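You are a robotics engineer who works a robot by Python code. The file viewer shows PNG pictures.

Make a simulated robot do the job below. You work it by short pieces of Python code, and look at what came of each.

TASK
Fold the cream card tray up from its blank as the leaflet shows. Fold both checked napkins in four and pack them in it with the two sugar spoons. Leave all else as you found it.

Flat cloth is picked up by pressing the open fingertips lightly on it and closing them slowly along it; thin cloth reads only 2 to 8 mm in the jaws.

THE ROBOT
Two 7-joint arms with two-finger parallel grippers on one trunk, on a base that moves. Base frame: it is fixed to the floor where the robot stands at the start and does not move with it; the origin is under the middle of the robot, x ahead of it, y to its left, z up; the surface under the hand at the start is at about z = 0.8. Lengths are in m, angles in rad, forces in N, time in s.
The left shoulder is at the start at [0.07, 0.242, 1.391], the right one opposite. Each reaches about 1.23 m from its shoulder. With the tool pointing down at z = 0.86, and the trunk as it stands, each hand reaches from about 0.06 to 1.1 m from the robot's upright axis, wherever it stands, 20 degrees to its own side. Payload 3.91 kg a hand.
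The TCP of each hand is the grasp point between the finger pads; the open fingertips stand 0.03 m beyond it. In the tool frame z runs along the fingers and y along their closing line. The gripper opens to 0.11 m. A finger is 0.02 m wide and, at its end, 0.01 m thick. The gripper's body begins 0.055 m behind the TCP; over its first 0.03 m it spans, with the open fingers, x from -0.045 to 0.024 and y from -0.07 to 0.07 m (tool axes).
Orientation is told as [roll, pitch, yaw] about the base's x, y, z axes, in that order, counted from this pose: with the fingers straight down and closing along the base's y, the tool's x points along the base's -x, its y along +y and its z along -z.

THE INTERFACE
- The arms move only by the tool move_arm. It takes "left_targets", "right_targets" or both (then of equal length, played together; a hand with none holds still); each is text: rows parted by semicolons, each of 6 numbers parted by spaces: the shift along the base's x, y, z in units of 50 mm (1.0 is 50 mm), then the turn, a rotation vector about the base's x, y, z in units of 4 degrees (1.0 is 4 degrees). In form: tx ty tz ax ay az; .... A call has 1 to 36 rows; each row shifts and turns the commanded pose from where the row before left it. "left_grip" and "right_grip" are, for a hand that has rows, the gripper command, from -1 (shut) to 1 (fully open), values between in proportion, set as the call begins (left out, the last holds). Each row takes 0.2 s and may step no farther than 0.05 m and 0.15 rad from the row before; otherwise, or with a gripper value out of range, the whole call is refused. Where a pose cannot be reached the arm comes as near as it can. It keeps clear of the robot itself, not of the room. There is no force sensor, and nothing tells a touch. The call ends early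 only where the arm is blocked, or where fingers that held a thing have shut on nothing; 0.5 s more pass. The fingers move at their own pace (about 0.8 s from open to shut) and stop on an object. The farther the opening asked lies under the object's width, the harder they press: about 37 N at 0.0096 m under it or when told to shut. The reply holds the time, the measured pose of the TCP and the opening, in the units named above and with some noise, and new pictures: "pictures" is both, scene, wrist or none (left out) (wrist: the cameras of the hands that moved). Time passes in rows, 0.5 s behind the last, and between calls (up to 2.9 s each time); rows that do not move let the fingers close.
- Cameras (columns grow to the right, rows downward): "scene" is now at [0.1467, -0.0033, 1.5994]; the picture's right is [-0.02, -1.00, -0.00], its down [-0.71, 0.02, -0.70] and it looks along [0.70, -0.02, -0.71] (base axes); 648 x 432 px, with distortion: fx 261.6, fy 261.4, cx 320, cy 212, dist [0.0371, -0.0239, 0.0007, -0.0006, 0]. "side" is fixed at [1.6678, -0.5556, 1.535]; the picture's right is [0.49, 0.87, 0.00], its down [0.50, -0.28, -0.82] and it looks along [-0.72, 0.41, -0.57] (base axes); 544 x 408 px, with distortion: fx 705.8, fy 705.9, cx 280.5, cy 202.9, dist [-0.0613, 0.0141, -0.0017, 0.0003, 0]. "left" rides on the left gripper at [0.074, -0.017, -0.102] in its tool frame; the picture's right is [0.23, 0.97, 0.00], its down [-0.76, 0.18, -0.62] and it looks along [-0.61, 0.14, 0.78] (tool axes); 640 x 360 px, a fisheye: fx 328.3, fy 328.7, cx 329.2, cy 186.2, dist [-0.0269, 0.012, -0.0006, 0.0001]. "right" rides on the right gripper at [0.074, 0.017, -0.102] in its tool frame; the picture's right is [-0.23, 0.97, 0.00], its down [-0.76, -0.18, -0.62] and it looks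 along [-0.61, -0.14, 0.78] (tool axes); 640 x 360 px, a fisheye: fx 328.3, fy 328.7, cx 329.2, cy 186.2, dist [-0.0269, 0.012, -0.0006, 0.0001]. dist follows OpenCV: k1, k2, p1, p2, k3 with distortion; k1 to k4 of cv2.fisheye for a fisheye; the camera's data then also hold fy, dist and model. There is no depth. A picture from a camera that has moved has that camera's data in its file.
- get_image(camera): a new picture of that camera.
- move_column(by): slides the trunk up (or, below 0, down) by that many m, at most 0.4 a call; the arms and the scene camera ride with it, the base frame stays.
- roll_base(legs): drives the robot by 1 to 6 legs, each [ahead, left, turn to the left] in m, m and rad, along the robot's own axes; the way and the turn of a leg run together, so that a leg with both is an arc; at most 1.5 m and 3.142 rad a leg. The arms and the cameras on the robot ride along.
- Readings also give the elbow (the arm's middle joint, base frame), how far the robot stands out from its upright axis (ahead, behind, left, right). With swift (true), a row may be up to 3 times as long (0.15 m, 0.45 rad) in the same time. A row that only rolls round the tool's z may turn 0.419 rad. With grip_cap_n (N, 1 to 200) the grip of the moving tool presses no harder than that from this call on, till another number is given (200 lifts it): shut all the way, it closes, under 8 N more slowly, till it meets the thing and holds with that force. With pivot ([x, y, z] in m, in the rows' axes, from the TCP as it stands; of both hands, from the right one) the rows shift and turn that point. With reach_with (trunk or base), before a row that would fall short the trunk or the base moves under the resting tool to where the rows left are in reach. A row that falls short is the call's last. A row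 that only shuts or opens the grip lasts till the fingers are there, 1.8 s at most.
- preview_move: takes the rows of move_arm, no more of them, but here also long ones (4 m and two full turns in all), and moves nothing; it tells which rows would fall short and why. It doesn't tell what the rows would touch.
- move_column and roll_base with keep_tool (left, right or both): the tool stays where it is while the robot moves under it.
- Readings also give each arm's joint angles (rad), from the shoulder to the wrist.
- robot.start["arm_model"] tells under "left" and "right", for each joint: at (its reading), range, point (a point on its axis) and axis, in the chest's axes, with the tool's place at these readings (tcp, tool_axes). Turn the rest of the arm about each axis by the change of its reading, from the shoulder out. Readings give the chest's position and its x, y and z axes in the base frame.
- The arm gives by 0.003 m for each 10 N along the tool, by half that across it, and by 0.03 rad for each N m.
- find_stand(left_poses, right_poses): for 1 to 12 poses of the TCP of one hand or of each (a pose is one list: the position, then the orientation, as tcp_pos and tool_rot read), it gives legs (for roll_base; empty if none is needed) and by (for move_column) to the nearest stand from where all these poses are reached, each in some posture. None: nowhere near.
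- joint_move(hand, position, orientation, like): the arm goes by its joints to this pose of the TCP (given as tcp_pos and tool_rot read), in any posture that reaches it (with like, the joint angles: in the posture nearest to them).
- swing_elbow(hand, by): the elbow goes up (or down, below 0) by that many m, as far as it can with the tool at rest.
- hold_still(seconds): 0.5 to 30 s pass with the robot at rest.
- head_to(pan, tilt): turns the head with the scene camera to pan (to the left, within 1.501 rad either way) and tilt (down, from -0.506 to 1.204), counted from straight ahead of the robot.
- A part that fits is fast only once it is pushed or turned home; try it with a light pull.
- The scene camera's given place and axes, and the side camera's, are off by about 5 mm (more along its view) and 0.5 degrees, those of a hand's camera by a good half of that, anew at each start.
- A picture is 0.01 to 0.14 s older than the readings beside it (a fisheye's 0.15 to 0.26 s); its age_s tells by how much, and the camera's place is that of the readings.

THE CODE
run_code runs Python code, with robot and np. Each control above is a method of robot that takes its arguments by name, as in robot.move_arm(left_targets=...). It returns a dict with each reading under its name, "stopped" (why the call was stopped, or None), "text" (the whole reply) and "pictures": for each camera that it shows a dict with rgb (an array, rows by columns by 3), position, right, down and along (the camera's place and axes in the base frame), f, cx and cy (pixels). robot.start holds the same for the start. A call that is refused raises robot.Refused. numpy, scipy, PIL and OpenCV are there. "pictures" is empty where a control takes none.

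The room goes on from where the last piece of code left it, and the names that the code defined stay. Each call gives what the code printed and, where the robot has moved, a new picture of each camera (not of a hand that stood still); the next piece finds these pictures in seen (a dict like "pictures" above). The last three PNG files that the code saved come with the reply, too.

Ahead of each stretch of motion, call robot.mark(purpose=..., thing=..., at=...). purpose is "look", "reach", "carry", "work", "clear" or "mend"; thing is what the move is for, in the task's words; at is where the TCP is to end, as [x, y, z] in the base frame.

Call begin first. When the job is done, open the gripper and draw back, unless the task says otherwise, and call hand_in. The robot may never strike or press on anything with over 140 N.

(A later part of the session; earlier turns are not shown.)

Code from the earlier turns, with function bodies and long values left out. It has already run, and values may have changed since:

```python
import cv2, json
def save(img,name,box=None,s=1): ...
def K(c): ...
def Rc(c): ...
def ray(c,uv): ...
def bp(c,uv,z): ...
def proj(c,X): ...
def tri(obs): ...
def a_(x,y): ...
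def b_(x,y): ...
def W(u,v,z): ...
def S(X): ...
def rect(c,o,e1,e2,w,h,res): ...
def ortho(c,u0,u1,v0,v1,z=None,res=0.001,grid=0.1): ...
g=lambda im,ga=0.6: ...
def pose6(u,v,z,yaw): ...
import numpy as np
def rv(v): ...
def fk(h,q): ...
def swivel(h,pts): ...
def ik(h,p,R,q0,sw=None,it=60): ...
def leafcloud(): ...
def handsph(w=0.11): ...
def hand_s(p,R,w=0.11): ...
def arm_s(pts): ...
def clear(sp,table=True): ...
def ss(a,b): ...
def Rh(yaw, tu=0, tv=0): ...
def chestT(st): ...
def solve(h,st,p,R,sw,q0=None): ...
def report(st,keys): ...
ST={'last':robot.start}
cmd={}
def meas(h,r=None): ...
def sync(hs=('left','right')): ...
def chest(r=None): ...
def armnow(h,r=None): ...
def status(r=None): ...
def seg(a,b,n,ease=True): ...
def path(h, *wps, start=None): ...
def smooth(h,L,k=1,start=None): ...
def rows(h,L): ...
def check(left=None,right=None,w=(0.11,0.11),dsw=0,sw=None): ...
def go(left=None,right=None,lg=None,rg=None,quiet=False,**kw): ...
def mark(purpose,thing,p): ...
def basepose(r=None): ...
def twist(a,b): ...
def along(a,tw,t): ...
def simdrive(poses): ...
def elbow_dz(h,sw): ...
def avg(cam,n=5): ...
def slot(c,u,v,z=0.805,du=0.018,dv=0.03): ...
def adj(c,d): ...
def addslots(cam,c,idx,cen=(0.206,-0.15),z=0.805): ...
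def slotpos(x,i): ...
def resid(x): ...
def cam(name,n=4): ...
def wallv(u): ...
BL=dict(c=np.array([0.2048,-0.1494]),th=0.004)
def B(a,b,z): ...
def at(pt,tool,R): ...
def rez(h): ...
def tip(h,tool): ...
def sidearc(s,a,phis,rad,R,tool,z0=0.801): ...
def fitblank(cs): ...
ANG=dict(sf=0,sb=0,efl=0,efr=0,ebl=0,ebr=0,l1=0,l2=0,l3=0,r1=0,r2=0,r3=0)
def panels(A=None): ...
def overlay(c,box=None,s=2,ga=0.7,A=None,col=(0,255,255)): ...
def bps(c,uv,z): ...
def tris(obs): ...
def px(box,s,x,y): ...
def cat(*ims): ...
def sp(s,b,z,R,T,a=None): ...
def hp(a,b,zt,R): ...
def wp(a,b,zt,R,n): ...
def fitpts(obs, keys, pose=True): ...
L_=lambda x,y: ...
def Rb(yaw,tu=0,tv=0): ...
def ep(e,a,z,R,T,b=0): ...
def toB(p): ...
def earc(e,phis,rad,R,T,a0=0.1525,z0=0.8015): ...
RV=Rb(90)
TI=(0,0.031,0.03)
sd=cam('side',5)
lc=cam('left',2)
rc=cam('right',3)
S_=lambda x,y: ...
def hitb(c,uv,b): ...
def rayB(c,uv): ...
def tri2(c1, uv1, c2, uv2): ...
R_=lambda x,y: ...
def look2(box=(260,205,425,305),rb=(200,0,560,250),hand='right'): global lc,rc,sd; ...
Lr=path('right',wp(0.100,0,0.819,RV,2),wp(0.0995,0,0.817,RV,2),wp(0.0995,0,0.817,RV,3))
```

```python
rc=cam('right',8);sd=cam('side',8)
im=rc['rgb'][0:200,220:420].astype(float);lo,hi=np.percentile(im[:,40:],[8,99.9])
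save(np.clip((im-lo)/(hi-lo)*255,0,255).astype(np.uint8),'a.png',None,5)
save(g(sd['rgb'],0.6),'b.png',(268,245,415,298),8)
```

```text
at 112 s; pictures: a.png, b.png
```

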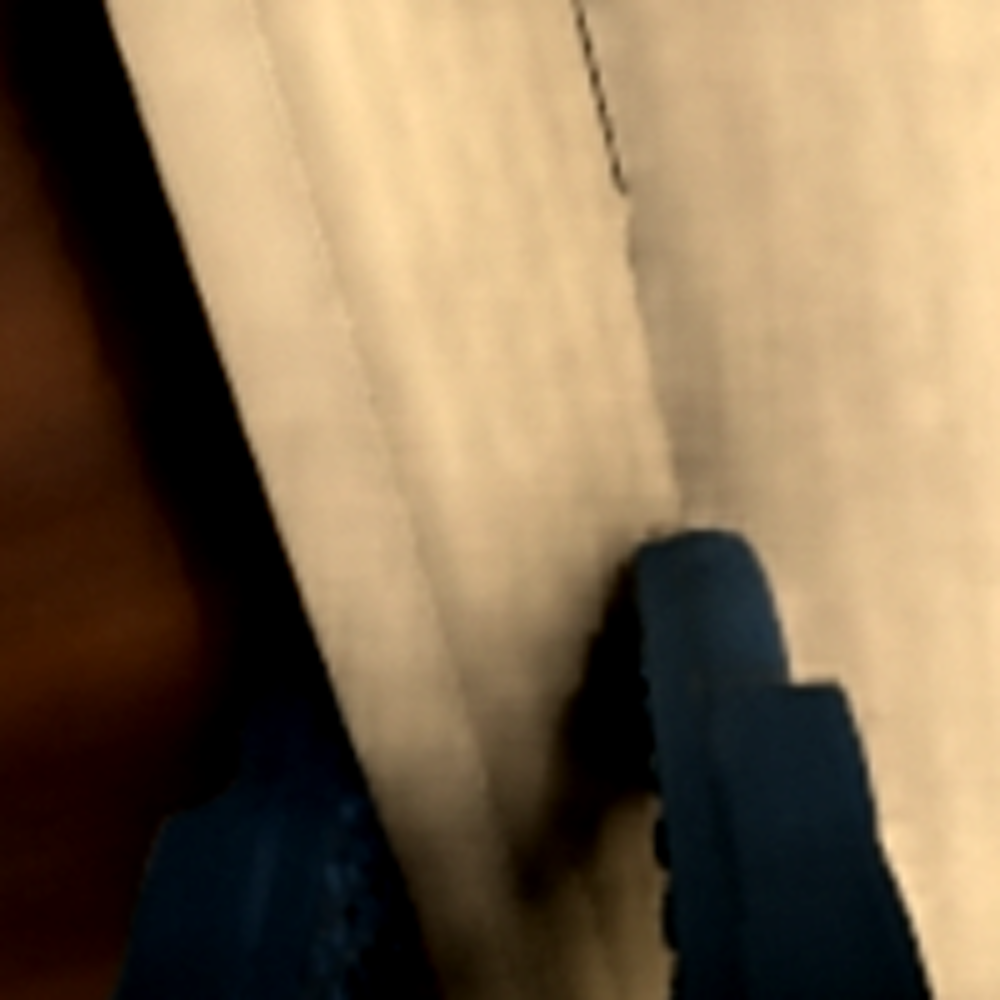

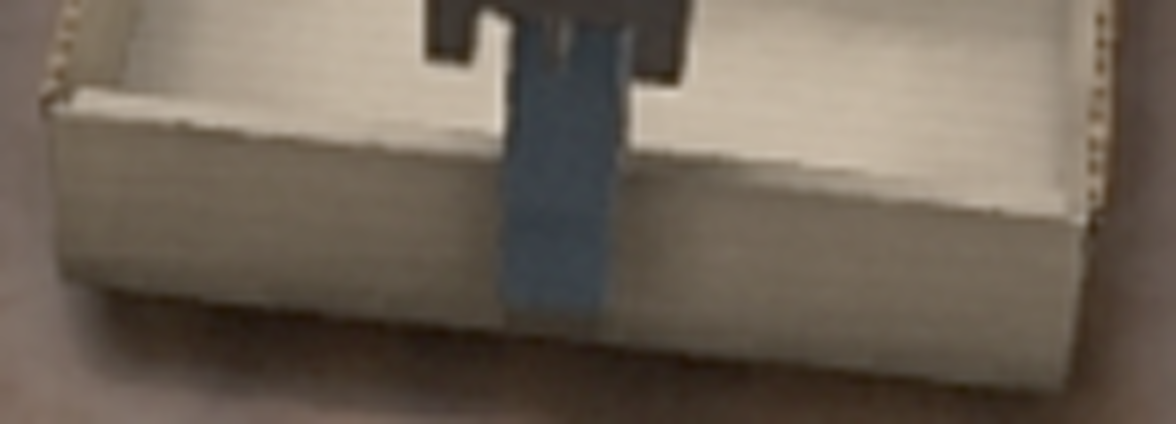

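```python
R_=lambda x,y:px((220,0),5,x,y)
def atz(c,uv,z):
    p,d=rayB(c,uv);return p+d*(z-p[2])/d[2]
for nm,uv,zs in[('outer top',R_(230,380),(0.843,0.846)),('crease3',R_(365,380),(0.841,0.844,0.847)),('inner edge',R_(655,400),(0.802,0.805,0.808)),('tab edge',R_(612,100),(0.802,0.805)),('tab line',R_(598,100),(0.802,0.805))]:
    print(nm,[atz(rc,uv,z) for z in zs])
print(toB(tip('right',(0,0.0104,0.03))),toB(tip('right',(0,-0.0104,0.03))))
S_=lambda x,y:px((268,245),8,x,y)
print(tri2(sd,S_(350,143),rc,R_(230,380)),tri2(sd,S_(350,120),rc,R_(365,380)),atz(sd,S_(350,312),0.8))
```

```text
outer top [array([ 0.1076, -0.0393,  0.843 ]), array([ 0.1068, -0.0402,  0.846 ])]
crease3 [array([ 0.0994, -0.0363,  0.841 ]), array([ 0.0988, -0.0373,  0.844 ]), array([ 0.0983, -0.0382,  0.847 ])]
inner edge [array([ 0.0811, -0.0159,  0.802 ]), array([ 0.081, -0.017,  0.805]), array([ 0.081 , -0.0181,  0.808 ])]
tab edge [array([ 0.079 , -0.0446,  0.802 ]), array([ 0.079 , -0.0451,  0.805 ])]
tab line [array([ 0.0802, -0.0448,  0.802 ]), array([ 0.0802, -0.0454,  0.805 ])]
[0.0869 0.0002 0.8186] [0.1077 0.0003 0.8186]
(array([ 0.1072, -0.0399,  0.8446]), array([ 0.1072, -0.0398,  0.8446])) (array([ 0.0989, -0.0411,  0.8432]), array([ 0.0989, -0.037 ,  0.8432])) [ 0.1044 -0.0395  0.8   ]
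at 112 s; pictures: none, as the robot has not moved
```

```python
def rollabout(h,piv,axis,deg,n,shift=(0,0,0),start=None):
    p0,R0=start or cmd[h];L=[]
    for i in range(1,n+1):
        Q=rv(np.array(axis)*np.radians(deg)*i/n);L.append((piv+Q@(p0-piv)+np.array(shift)*i/n,Q@R0))
    return L
AX=rv([0,0,BL['th']])@np.array([0,1,0])
Lr=rollabout('right',B(0.1077,0,0.8446),AX,12,5,shift=(0.001,0,0.0025));Lr+=[Lr[-1]]*2
mark('work','cream card tray inner wall',Lr[-1][0])
go(None,Lr)
w=ST['last']['right_gripper_width'];print(toB(tip('right',(0,w/2,0.03))),toB(tip('right',(0,-w/2,0.03))))
look2()
```

```text
l [ 0.1147 -0.17    0.8342] err mm [-0.1  1.1  6.1] deg [-0.7 -0.1 -0.3] w 0.0698 sw 104 armclr [0.146 0.102 0.194] q [ 1.21  0.58 -1.98  1.56  1.44 -0.68 -0.62]
r [ 0.2883 -0.1833  0.8497] err mm [ 2.3  0.3 -1.5] deg [-0.1 -0.6  0. ] w 0.0184 sw 99 armclr [0.159 0.067 0.215] q [ 1.16  0.6  -1.88  1.64  1.21 -0.89  1.25]
[0.0885 0.0006 0.8221] [0.1065 0.0006 0.8185]
at 113 s; pictures: scene, right, side, a.png
```

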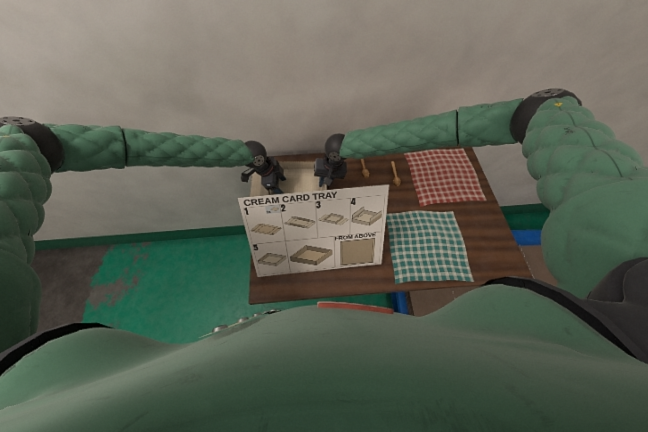

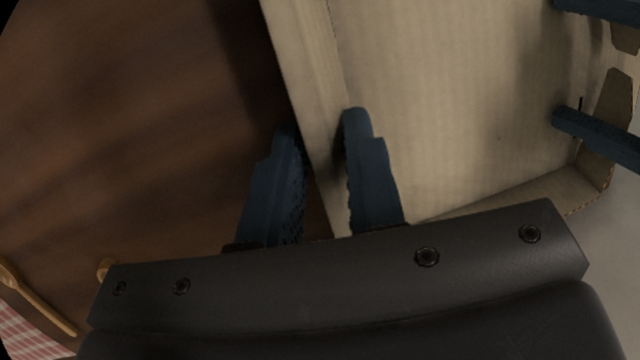

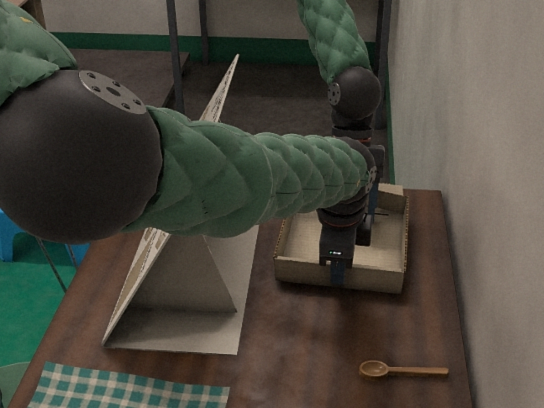

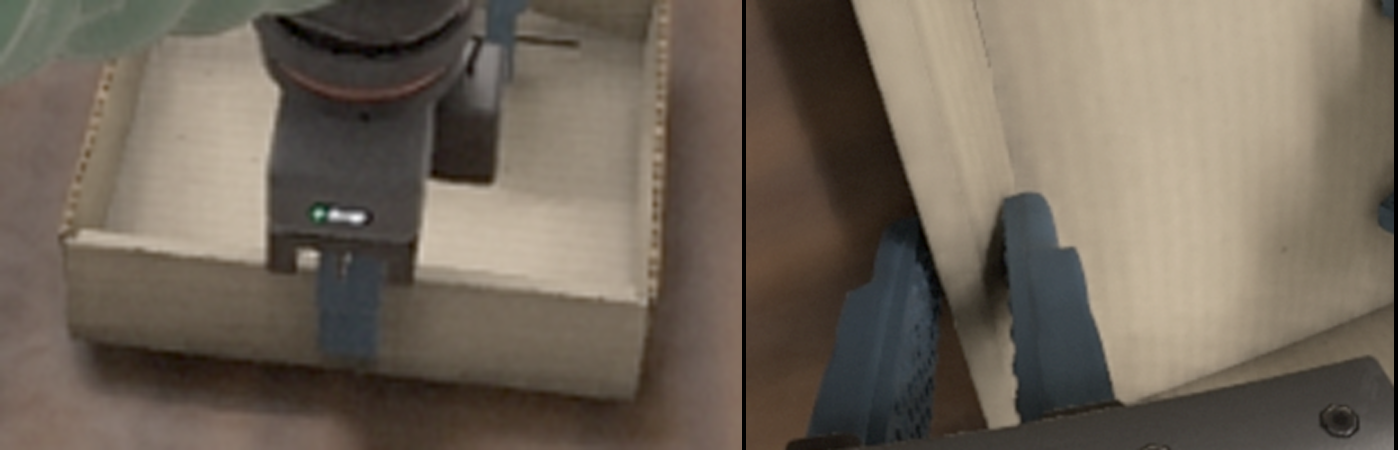

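```python
Lr=path('right',(cmd['right'][0]+[0.002,0,0],None,2));Lr+=[Lr[-1]]*3
mark('work','cream card tray inner wall',Lr[-1][0])
go(None,Lr,rg=0.0,grip_cap_n=30)
w=ST['last']['right_gripper_width'];print(toB(tip('right',(0,w/2,0.03))),toB(tip('right',(0,-w/2,0.03))))
look2()
```

```text
l [ 0.1147 -0.1701  0.8342] err mm [-0.2  1.   6.1] deg [-0.7 -0.1 -0.3] w 0.0698 sw 104 armclr [0.146 0.102 0.194] q [ 1.21  0.58 -1.98  1.56  1.44 -0.68 -0.62]
r [ 0.2886 -0.1835  0.8497] err mm [ 0.5  0.1 -1.5] deg [-0.  -0.3 -0.1] w 0.0178 sw 98 armclr [0.159 0.068 0.215] q [ 1.16  0.6  -1.87  1.64  1.21 -0.89  1.25]
[0.0889 0.0005 0.8221] [0.1063 0.0004 0.8185]
at 114 s; pictures: scene, side, a.png
```

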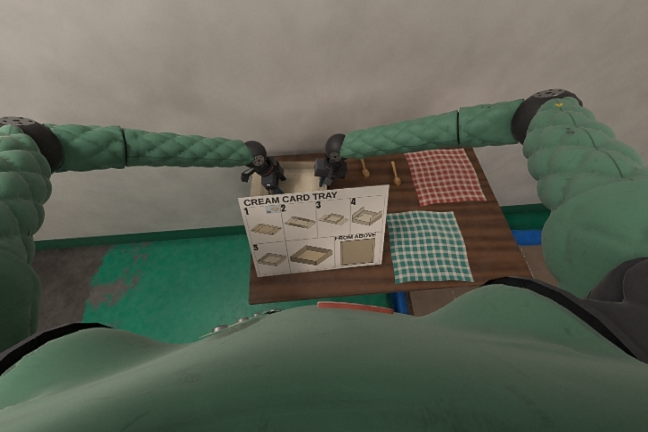

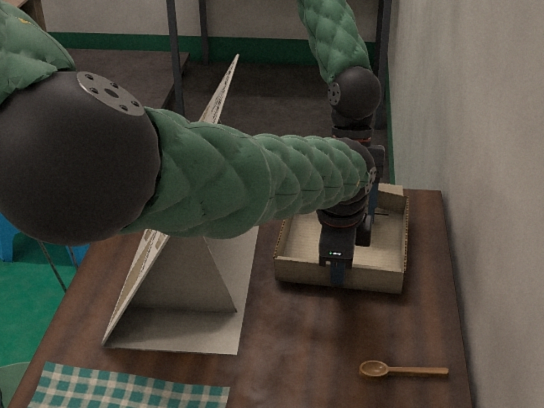

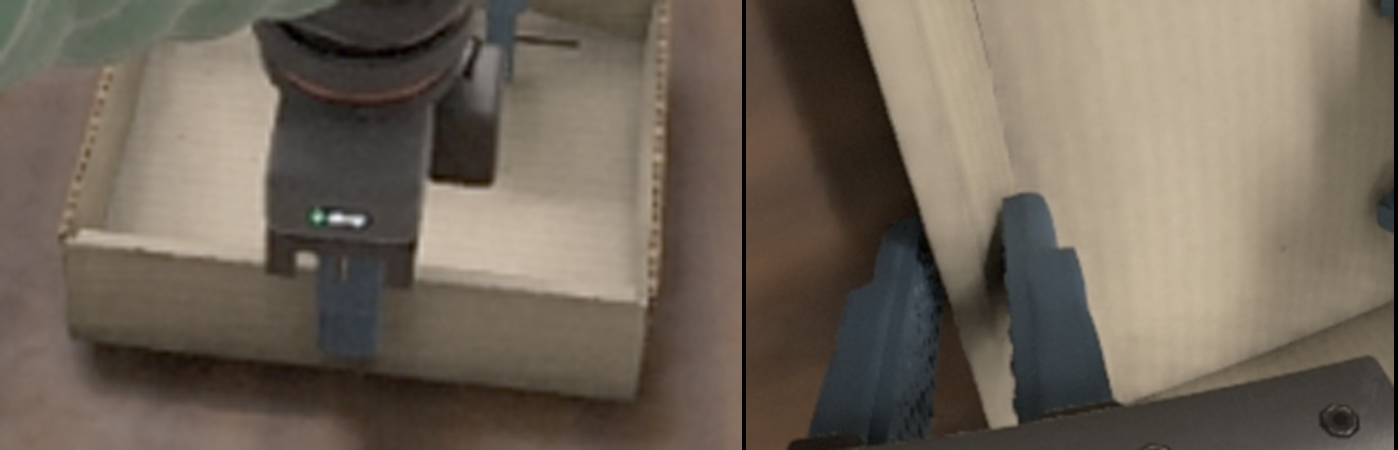

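```python
rc=cam('right',10)
im=rc['rgb'][0:130,240:370].astype(float);lo,hi=np.percentile(im[:,45:],[3,99.9])
save(np.clip((im-lo)/(hi-lo)*255,0,255).astype(np.uint8),'a.png',None,7)
print(toB(S(rc['position'])))
for a,z in[(0.081,0.802),(0.081,0.806),(0.081,0.81),(0.079,0.802),(0.079,0.806),(0.0989,0.8432),(0.1072,0.8446)]:
    print(a,z,[np.round((proj(rc,W(*B(a,b,z)))-[240,0]+.5)*7) for b in(-0.045,-0.02)])
```

```text
[ 0.106  -0.0692  0.948 ]
0.081 0.802 [array([624., 138.]), array([709., 489.])]
0.081 0.806 [array([637., 145.]), array([723., 505.])]
0.081 0.81 [array([651., 153.]), array([738., 522.])]
0.079 0.802 [array([655., 130.]), array([737., 482.])]
0.079 0.806 [array([668., 137.]), array([752., 497.])]
0.0989 0.8432 [array([431., 337.]), array([561., 802.])]
0.1072 0.8446 [array([259., 396.]), array([406., 862.])]
at 114 s; pictures: a.png
```

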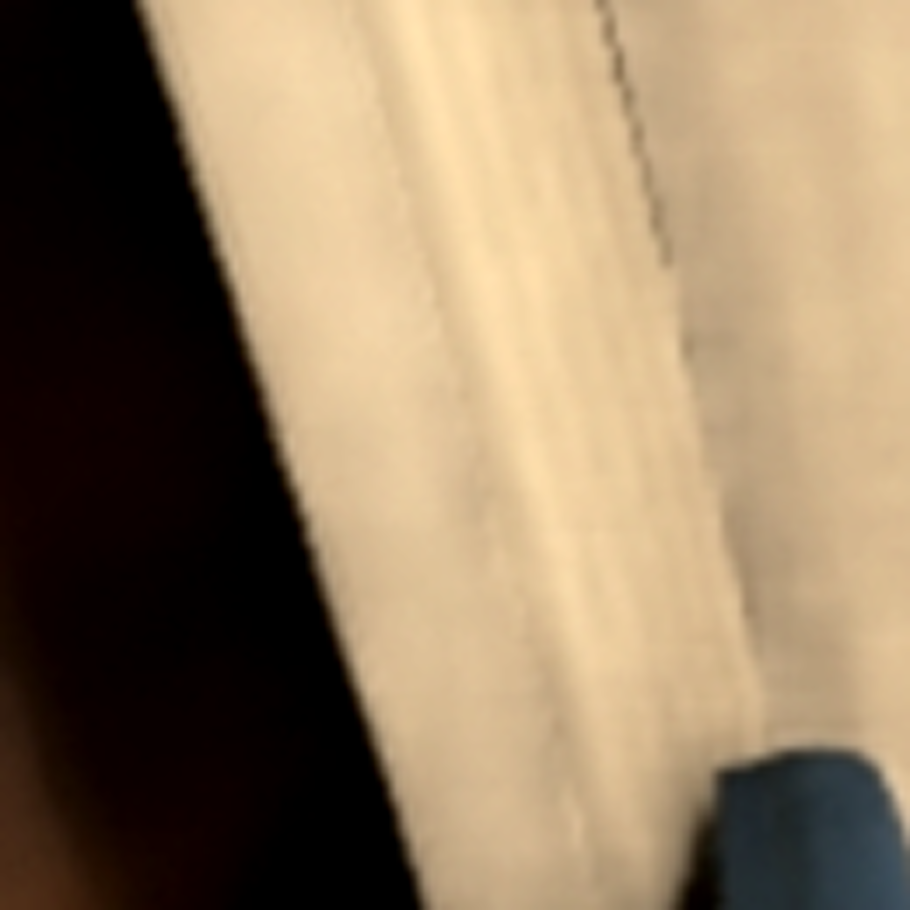

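```python
RN=Rb(90,-8);TP=(0,0.015,0.03)
Lr=path('right',(ep(1,0.0835,0.818,Rb(90,5),TP)[0],Rb(90,5),2),(ep(1,0.0815,0.811,Rb(90,-2),TP)[0],Rb(90,-2),2),(ep(1,0.0805,0.8058,RN,TP)[0],RN,3))
check(None,Lr,w=(0.07,0.03))
mark('work','cream card tray inner wall',Lr[-1][0])
go(None,Lr,rg=0.030)
w=ST['last']['right_gripper_width'];print(toB(tip('right',(0,w/2,0.03))),toB(tip('right',(0,-w/2,0.03))))
look2()
```

```text
l arm w/l/t [0.142 0.102 0.182] hand [ 0.102  0.111 -0.002] ikerr 0.0000 jmargin 0.59 (j3)
r arm w/l/t [0.145 0.07  0.198] hand [0.13  0.103 0.004] ikerr 0.0000 jmargin 0.65 (j3)
hand-hand 0.057
l [ 0.1147 -0.1701  0.8342] err mm [-0.2  1.   6.1] deg [-0.7 -0.2 -0.3] w 0.0698 sw 104 armclr [0.146 0.103 0.194] q [ 1.21  0.58 -1.97  1.56  1.44 -0.68 -0.62]
r [ 0.2766 -0.1831  0.8388] err mm [ 0.6 -0.4  1.2] deg [ 0.1 -0.  -0.1] w 0.0312 sw 101 armclr [0.152 0.08  0.207] q [ 1.22  0.45 -1.97  1.56  1.17 -1.17  1.39]
[ 0.0805 -0.0002  0.8069] [ 0.1114 -0.0003  0.8113]
at 116 s; pictures: scene, right, side, a.png
```

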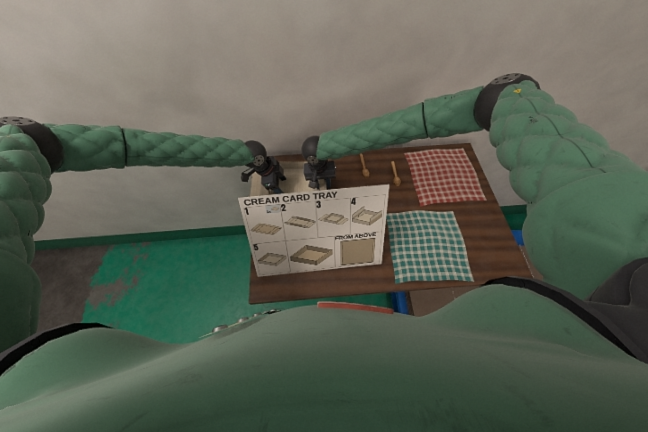

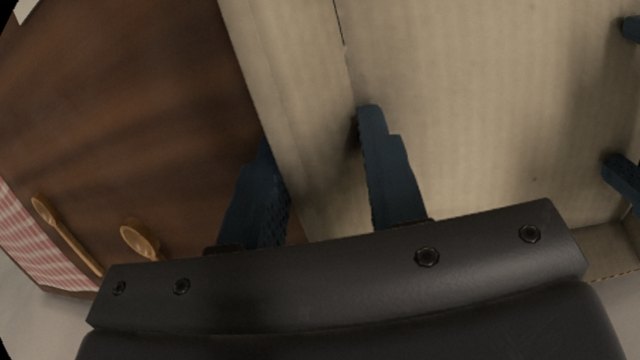

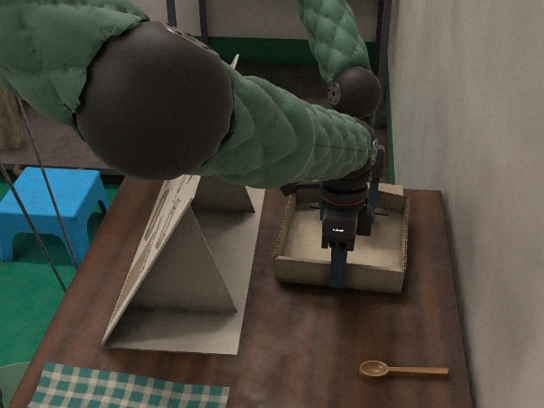

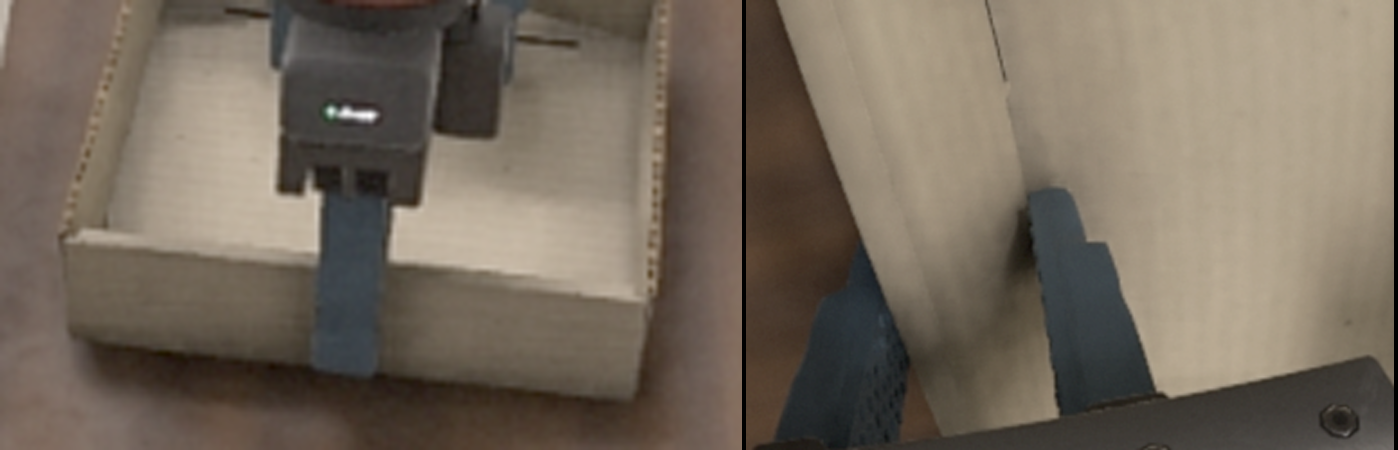

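```python
Lr=rollabout('right',B(0.1065,0,0.8446),AX,4,4,shift=B(0.005,0,0.0015)-B(0,0,0));Lr+=[Lr[-1]]*3
mark('work','cream card tray inner wall',Lr[-1][0])
go(None,Lr,rg=0.0,grip_cap_n=30)
w=ST['last']['right_gripper_width'];print(toB(tip('right',(0,w/2,0.03))),toB(tip('right',(0,-w/2,0.03))))
look2()
```

```text
l [ 0.1143 -0.1699  0.8343] err mm [-0.5  1.1  6.2] deg [-0.7 -0.1 -0.1] w 0.0696 sw 104 armclr [0.146 0.102 0.194] q [ 1.21  0.58 -1.98  1.56  1.44 -0.68 -0.62]
r [ 0.2825 -0.1834  0.8403] err mm [ 1.9 -0.2  0.1] deg [0.2 0.9 0. ] w 0.0156 sw 101 armclr [0.154 0.076 0.209] q [ 1.2   0.5  -1.94  1.59  1.17 -1.1   1.36]
[0.0914 0.     0.8099] [0.107  0.     0.8108]
at 118 s; pictures: scene, right, side, a.png
```

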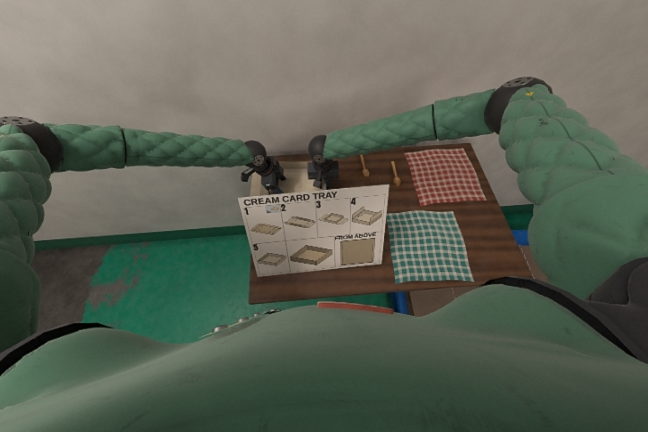

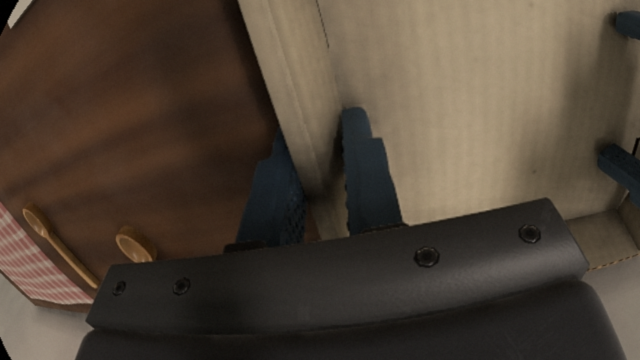

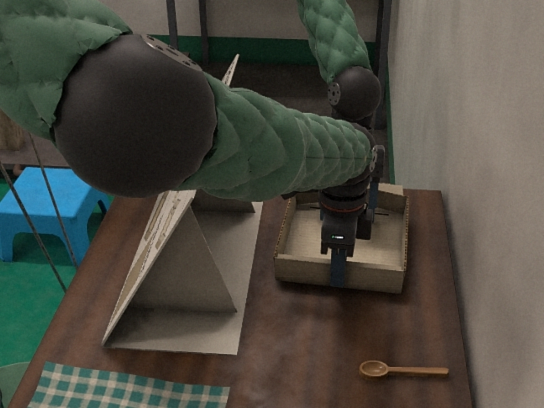

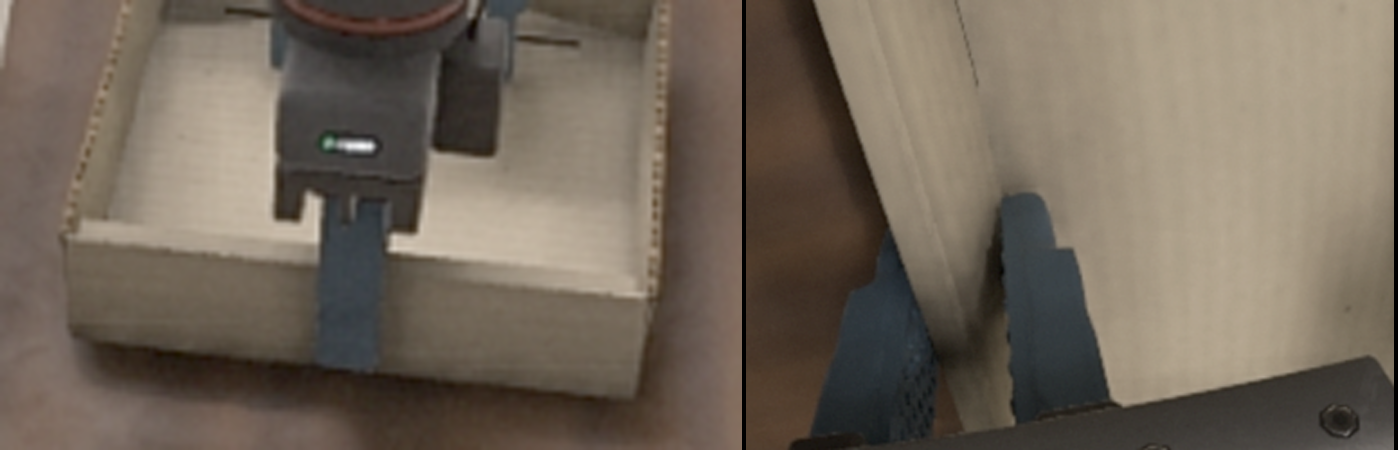

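```python
Lr=rollabout('right',B(0.1055,0,0.8446),AX,3.5,4,shift=B(0.0048,0,0.0005)-B(0,0,0));Lr+=[Lr[-1]]*3
mark('work','cream card tray inner wall',Lr[-1][0])
go(None,Lr,rg=0.0,grip_cap_n=36)
w=ST['last']['right_gripper_width'];print(toB(tip('right',(0,w/2,0.03))),toB(tip('right',(0,-w/2,0.03))))
look2()
```

```text
l [ 0.1136 -0.1698  0.8342] err mm [-1.2  1.3  6.1] deg [-0.7  0.  -0.3] w 0.0698 sw 104 armclr [0.146 0.103 0.194] q [ 1.21  0.58 -1.98  1.56  1.44 -0.68 -0.62]
r [ 0.2853 -0.1831  0.8405] err mm [ 0.2  0.5 -0.8] deg [-0.  -0.2  0.1] w 0.0084 sw 100 armclr [0.154 0.074 0.21 ] q [ 1.2   0.52 -1.93  1.6   1.17 -1.07  1.34]
[0.0966 0.0005 0.8105] [0.105  0.0005 0.8106]
at 119 s; pictures: scene, right, side, a.png
```

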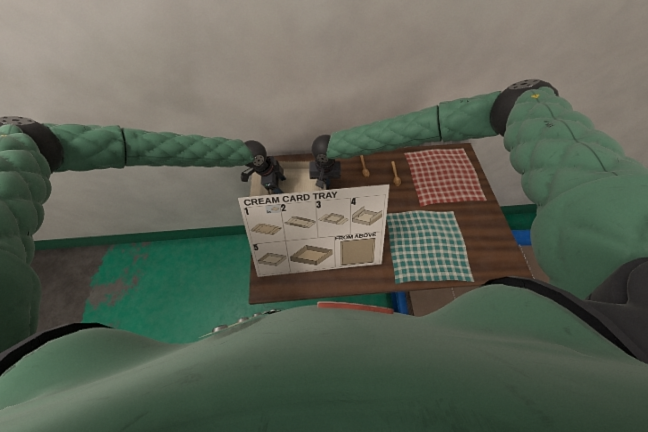

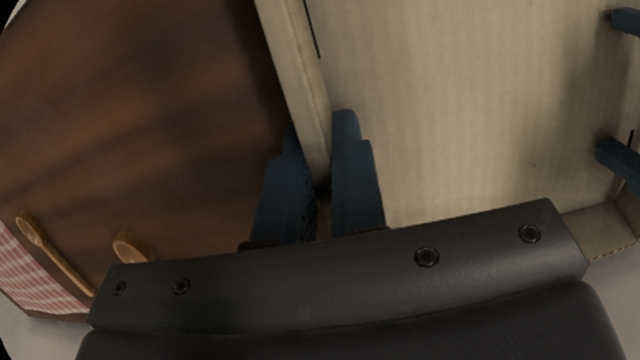

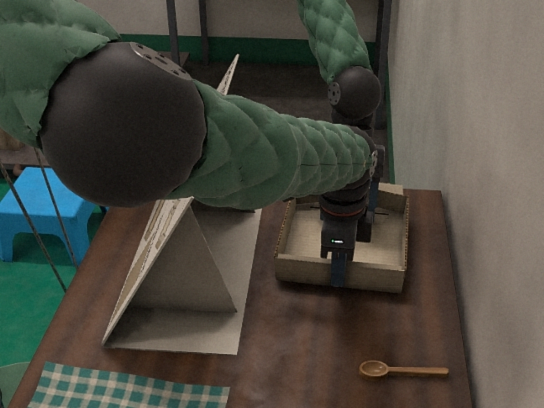

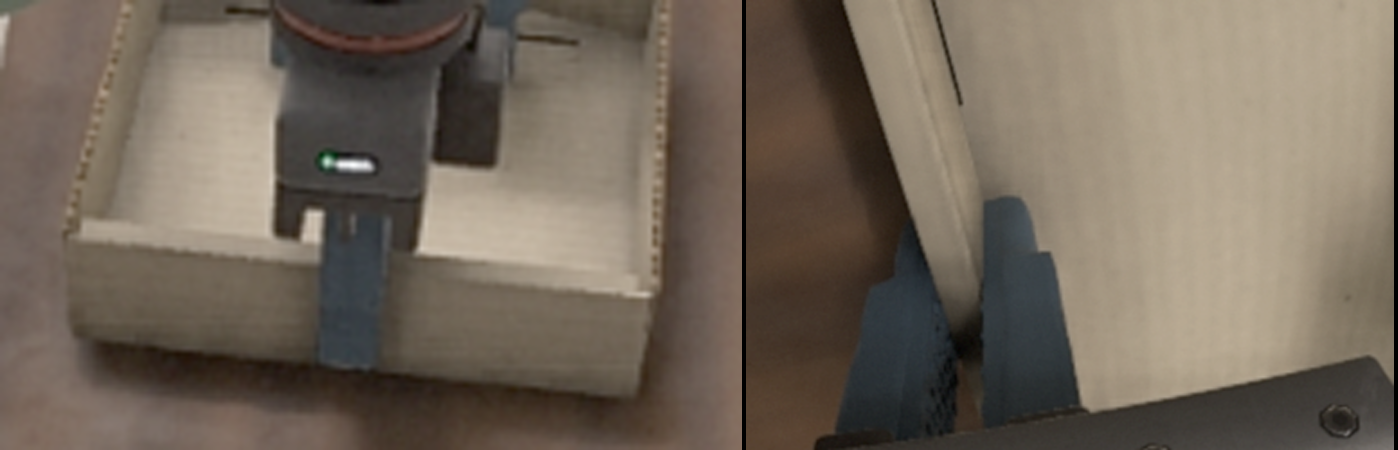

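```python
sdA=cam('side',6);rcA=cam('right',4)
Lr=path('right',(cmd['right'][0]+[0,0,-0.0005],None,2),(cmd['right'][0]+[0,0,-0.006],None,4));Lr+=[Lr[-1]]
mark('work','cream card tray inner wall',Lr[-1][0])
go(None,Lr,rg=0.0,grip_cap_n=7)
w=ST['last']['right_gripper_width'];print(toB(tip('right',(0,w/2,0.03))),toB(tip('right',(0,-w/2,0.03))))
sd=cam('side',6);rc=cam('right',4)
z_=lambda c,b,s,ga=0.6:cv2.resize(g(c['rgb'],ga)[b[1]:b[3],b[0]:b[2]],None,fx=s,fy=s,interpolation=cv2.INTER_CUBIC)
save(cat(np.vstack([z_(sdA,(268,245,415,298),5),z_(sd,(268,245,415,298),5)]),z_(rcA,(240,0,360,180),3),z_(rc,(240,0,360,180),3)),'a.png')
```

```text
l [ 0.1136 -0.1698  0.8343] err mm [-1.2  1.3  6.2] deg [-0.7  0.  -0.3] w 0.0696 sw 104 armclr [0.146 0.102 0.194] q [ 1.21  0.58 -1.98  1.56  1.44 -0.68 -0.62]
r [ 0.2852 -0.1832  0.8392] err mm [0.1 0.4 3.9] deg [-0.  -0.2  0.1] w 0.0094 sw 100 armclr [0.155 0.073 0.208] q [ 1.19  0.52 -1.93  1.59  1.17 -1.07  1.34]
[0.096  0.0004 0.8091] [0.1054 0.0004 0.8093]
at 121 s; pictures: scene, side, a.png
```

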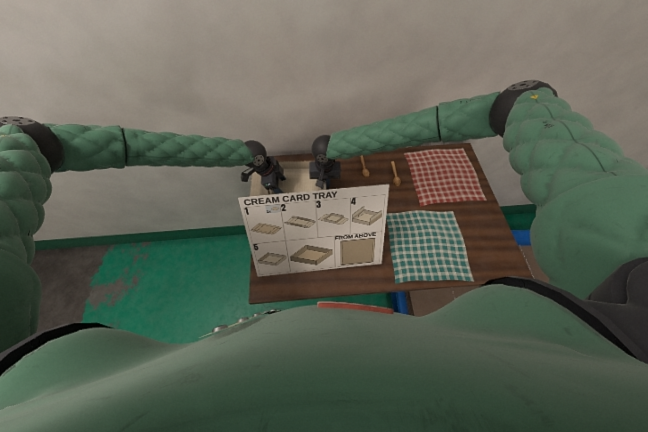

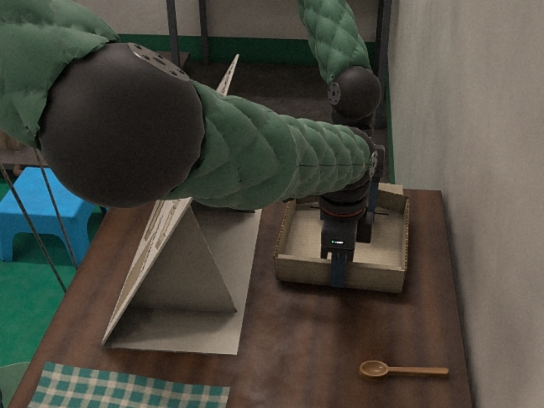

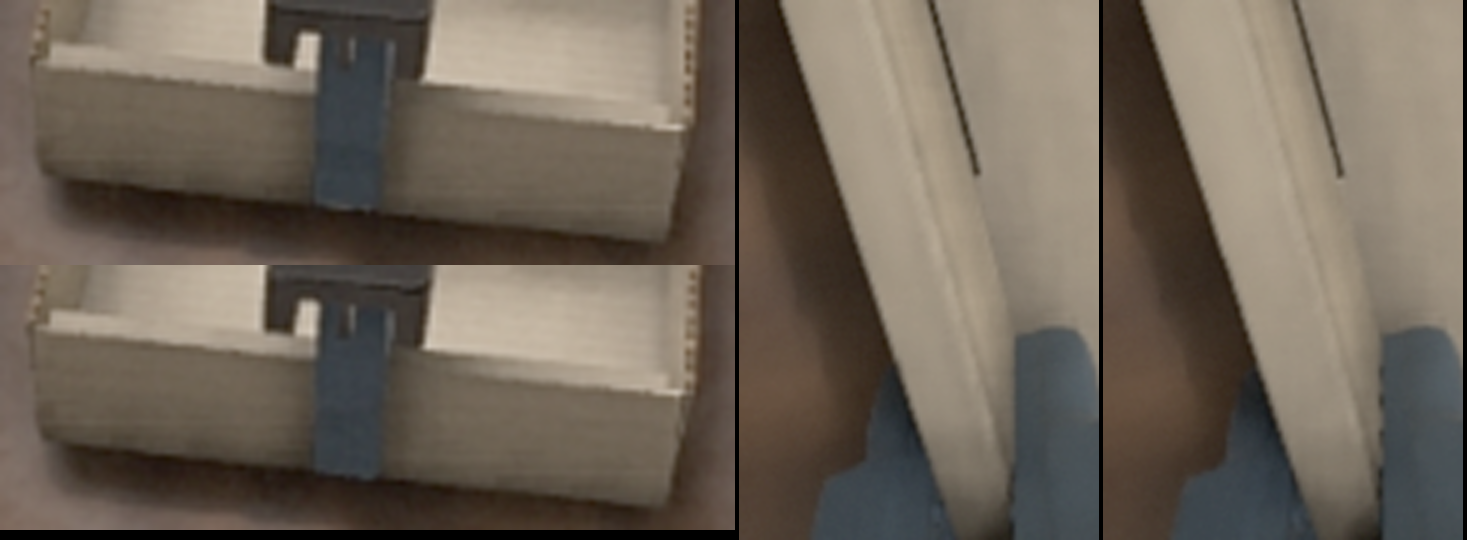

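```python
Lr=path('right',(cmd['right'][0]+[0,0,-0.002],None,3));Lr+=[Lr[-1]]*2
mark('work','cream card tray inner wall',Lr[-1][0])
go(None,Lr,rg=0.0,grip_cap_n=4)
print(toB(tip('right',(0,0,0.03))))
sdA=cam('side',6);rcA=cam('right',4)
Lr=path('right',wp(0.1007,0,0.8075,RV,2));Lr+=[Lr[-1]]*2
mark('clear','cream card tray inner wall',Lr[-1][0])
go(None,Lr,rg=0.02,grip_cap_n=30)
sd=cam('side',6);rc=cam('right',4)
save(cat(np.vstack([z_(sdA,(268,245,415,298),5),z_(sd,(268,245,415,298),5)]),z_(rcA,(240,0,360,180),3),z_(rc,(240,0,360,180),3)),'a.png')
```

```text
l [ 0.1136 -0.1698  0.8342] err mm [-1.2  1.3  6.1] deg [-0.7  0.  -0.3] w 0.0696 sw 105 armclr [0.146 0.102 0.194] q [ 1.21  0.58 -1.98  1.56  1.44 -0.68 -0.62]
r [ 0.2852 -0.1835  0.8343] err mm [0.1 0.1 1. ] deg [-0.  -0.1  0.1] w 0.0096 sw 100 armclr [0.155 0.07  0.204] q [ 1.19  0.52 -1.93  1.59  1.16 -1.06  1.34]
[0.1006 0.0001 0.8043]
l [ 0.1136 -0.1698  0.8343] err mm [-1.2  1.3  6.2] deg [-0.7 -0.1 -0.3] w 0.0696 sw 104 armclr [0.146 0.102 0.194] q [ 1.21  0.58 -1.98  1.56  1.44 -0.68 -0.62]
r [ 0.2846 -0.1838  0.8373] err mm [-1.  -0.2 -0.2] deg [-0.1 -0.1  0.1] w 0.0196 sw 100 armclr [0.155 0.072 0.206] q [ 1.19  0.52 -1.94  1.59  1.17 -1.05  1.34]
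at 123 s; pictures: scene, right, side, a.png
```

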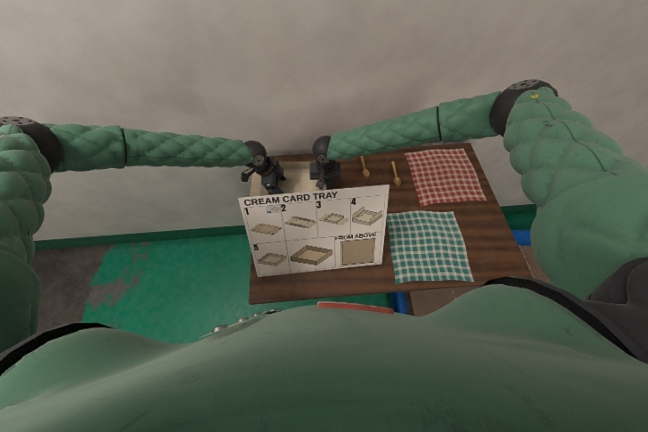

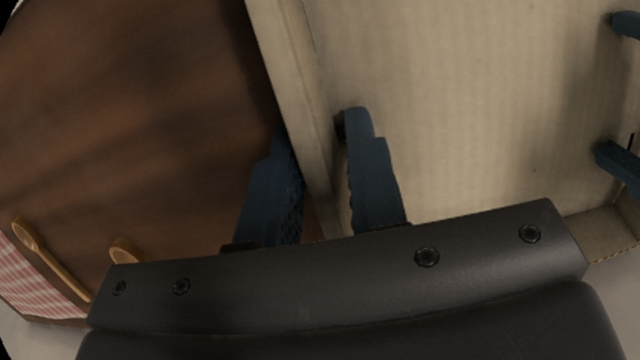

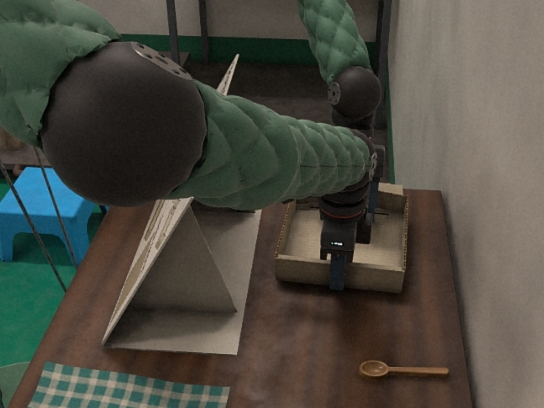

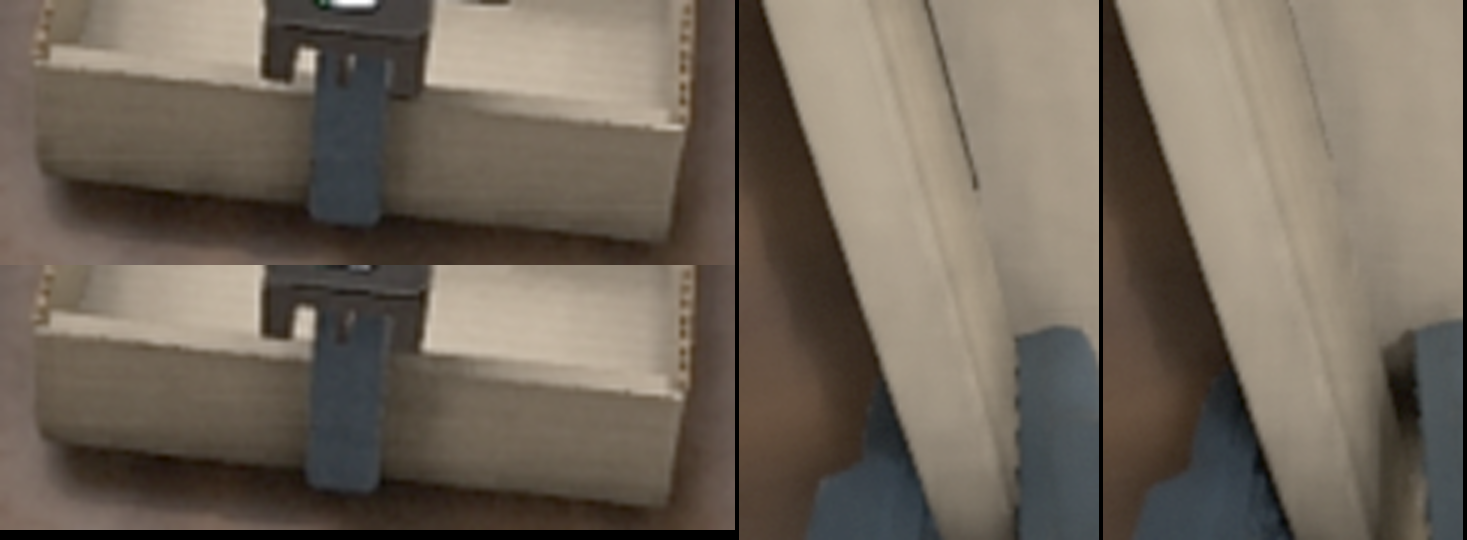

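```python
Lr=path('right',wp(0.1005,0,0.856,RV,4))
mark('work','cream card tray inner wall',Lr[-1][0])
go(None,Lr,rg=0.024,quiet=True)
rcA=cam('right',4)
Lr=path('right',wp(0.099,0,0.854,RV,2),wp(0.099,0,0.8415,RV,4));Lr+=[Lr[-1]]
go(None,Lr,rg=0.0,grip_cap_n=10)
print(toB(tip('right',(0,0,0.03))))
sd=cam('side',6);rc=cam('right',4);lc=cam('left',4)
save(cat(z_(sd,(268,245,415,298),5),z_(rcA,(240,0,400,200),2.5),z_(rc,(240,0,400,200),2.5)),'a.png')
ANG.update(r1=89,r2=91,r3=88,ebr=90,efr=90,sf=87,sb=87,efl=77,ebl=77)
save(overlay(lc,(0,0,640,250),1.8),'b.png')
```

```text
l [ 0.1137 -0.17    0.8343] err mm [-1.1  1.1  6.2] deg [-0.6 -0.1 -0.2] w 0.0696 sw 104 armclr [0.147 0.102 0.194] q [ 1.21  0.58 -1.98  1.56  1.44 -0.68 -0.62]
r [ 0.2828 -0.1834  0.8767] err mm [-1.   0.1  5.2] deg [ 0.1 -0.1  0.1] w 0.0000 sw 100 armclr [0.156 0.092 0.245] q [ 1.24  0.54 -1.92  1.65  1.19 -1.09  1.35]
[0.098  0.0001 0.8467]
at 125 s; pictures: scene, right, side, a.png, b.png
```

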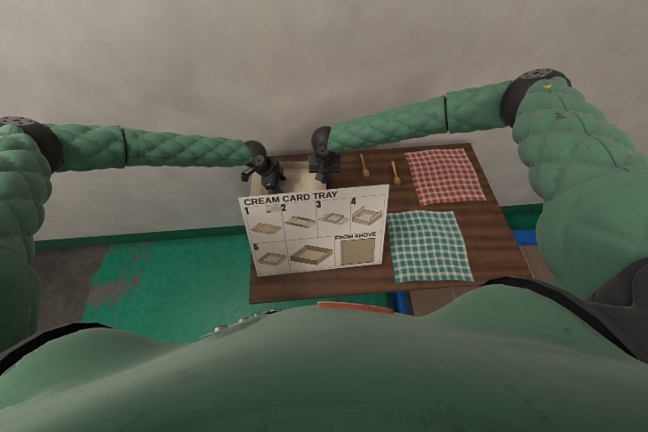

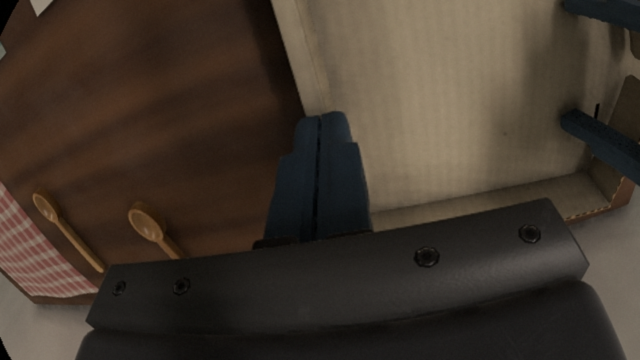

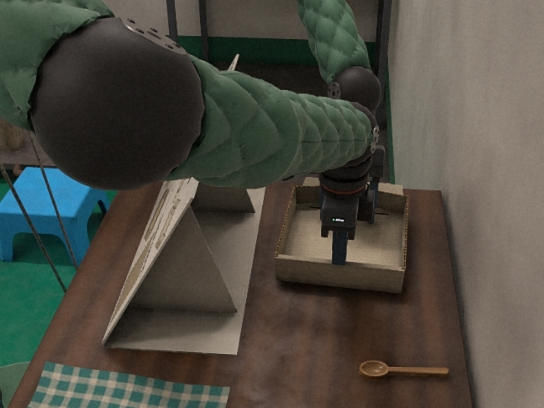

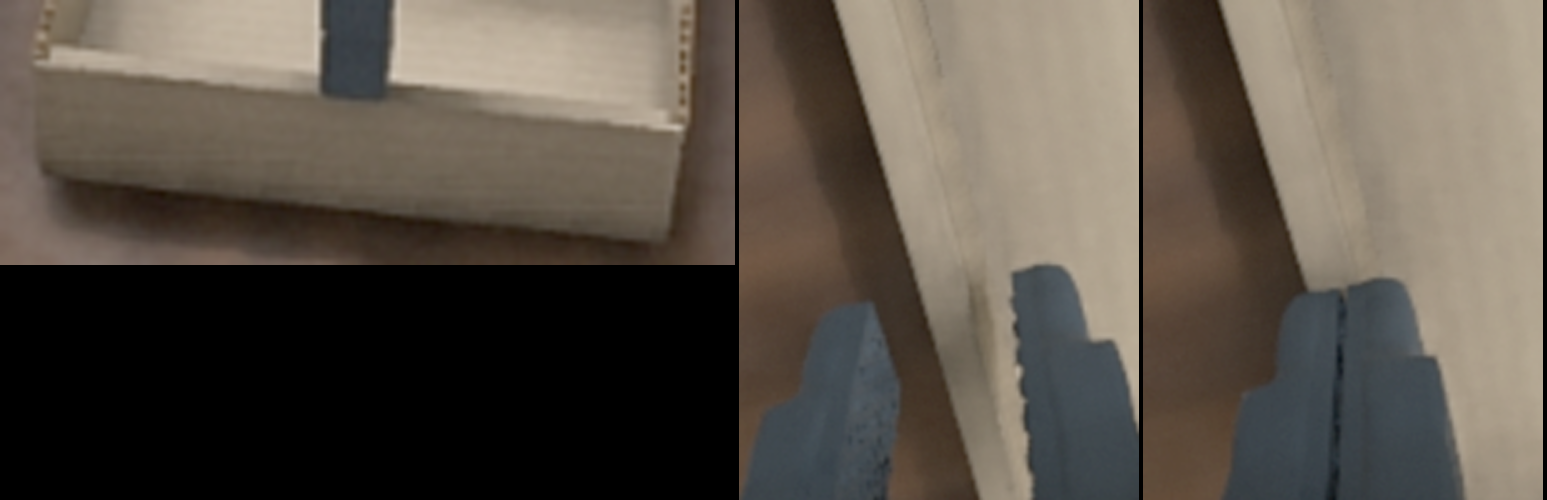

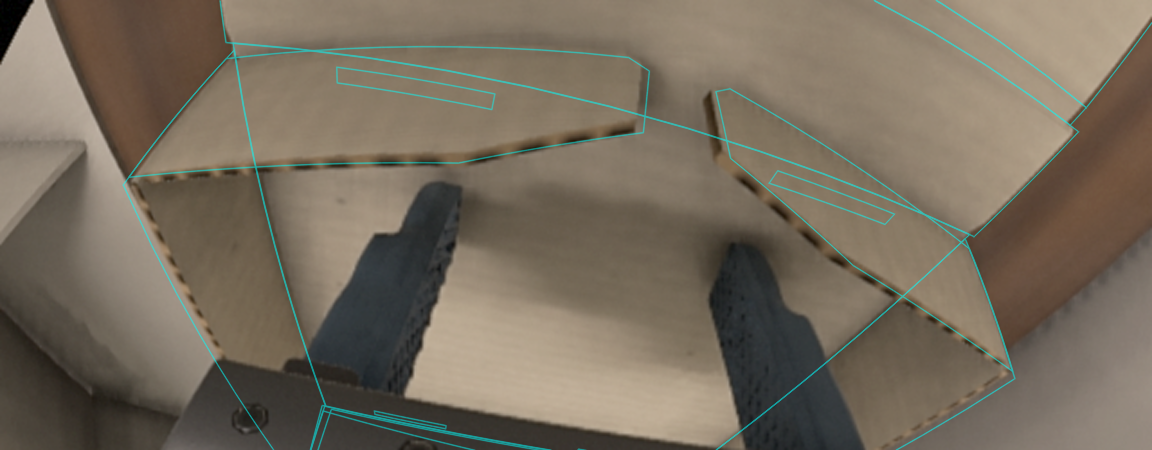

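```python
RL0=Rb(0);RHr=Rb(180,18)
prh=at(B(0.062,0,0.8032-0.006),(0.01,0,0.03),RHr)
Lr=smooth('right',path('right',wp(0.096,0,0.866,RV,2),wp(0.066,0,0.862,Rb(135,8),7),(prh+[0,0,0.03],RHr,7)))
Lr+=path('right',(prh,RHr,3,True),start=Lr[-1])
Ll=[cmd['left']]*3;Ll+=smooth('left',path('left',wp(-0.072,0,0.835,Rb(0,-14),3),wp(-0.085,0,0.862,Rb(0,-7),3),wp(-0.142,0,0.858,RL0,4),wp(-0.146,0,0.814,RL0,4)));Ll+=[Ll[-1]]*2
Ll+=path('left',wp(-0.036,0,0.814,RL0,7,),start=Ll[-1]);Ll+=[Ll[-1]]
check(Ll,Lr,w=(0.11,0.07));print(len(Ll),len(Lr))
mark('work','cream card tray ear',Ll[-1][0])
go(Ll,Lr,lg=0.11,rg=0.07,grip_cap_n=30)
sd=cam('side',4);rc=cam('right',4);lc=cam('left',4)
A=dict(ANG,efl=156,ebl=156)
save(np.vstack([overlay(lc,(0,0,640,250),1.6,A=A),z_(rc,(0,0,640,250),1.6,0.7)]),'b.png')
```

```text
l arm w/l/t [0.133 0.098 0.182] hand [ 0.091  0.091 -0.003] ikerr 0.0000 jmargin 0.55 (j3)
r arm w/l/t [0.148 0.06  0.183] hand [ 0.11   0.094 -0.001] ikerr 0.0001 jmargin 0.65 (j3)
hand-hand 0.023
27 19
l [ 0.15   -0.1714  0.8437] err mm [ 0.5 -0.5 -0.3] deg [-0.  -0.1  0. ] w 0.1096 sw 108 armclr [0.144 0.1   0.215] q [ 1.3   0.41 -2.08  1.55  1.27 -0.97 -0.36]
r [ 0.2461 -0.1795  0.8347] err mm [-0.7  0.5  5.9] deg [-0. -0.  0.] w 0.0700 sw 106 armclr [0.155 0.075 0.198] q [ 1.24  0.52 -2.03  1.59  1.32 -0.67 -0.3 ]
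at 131 s; pictures: scene, right, left, side, b.png
```

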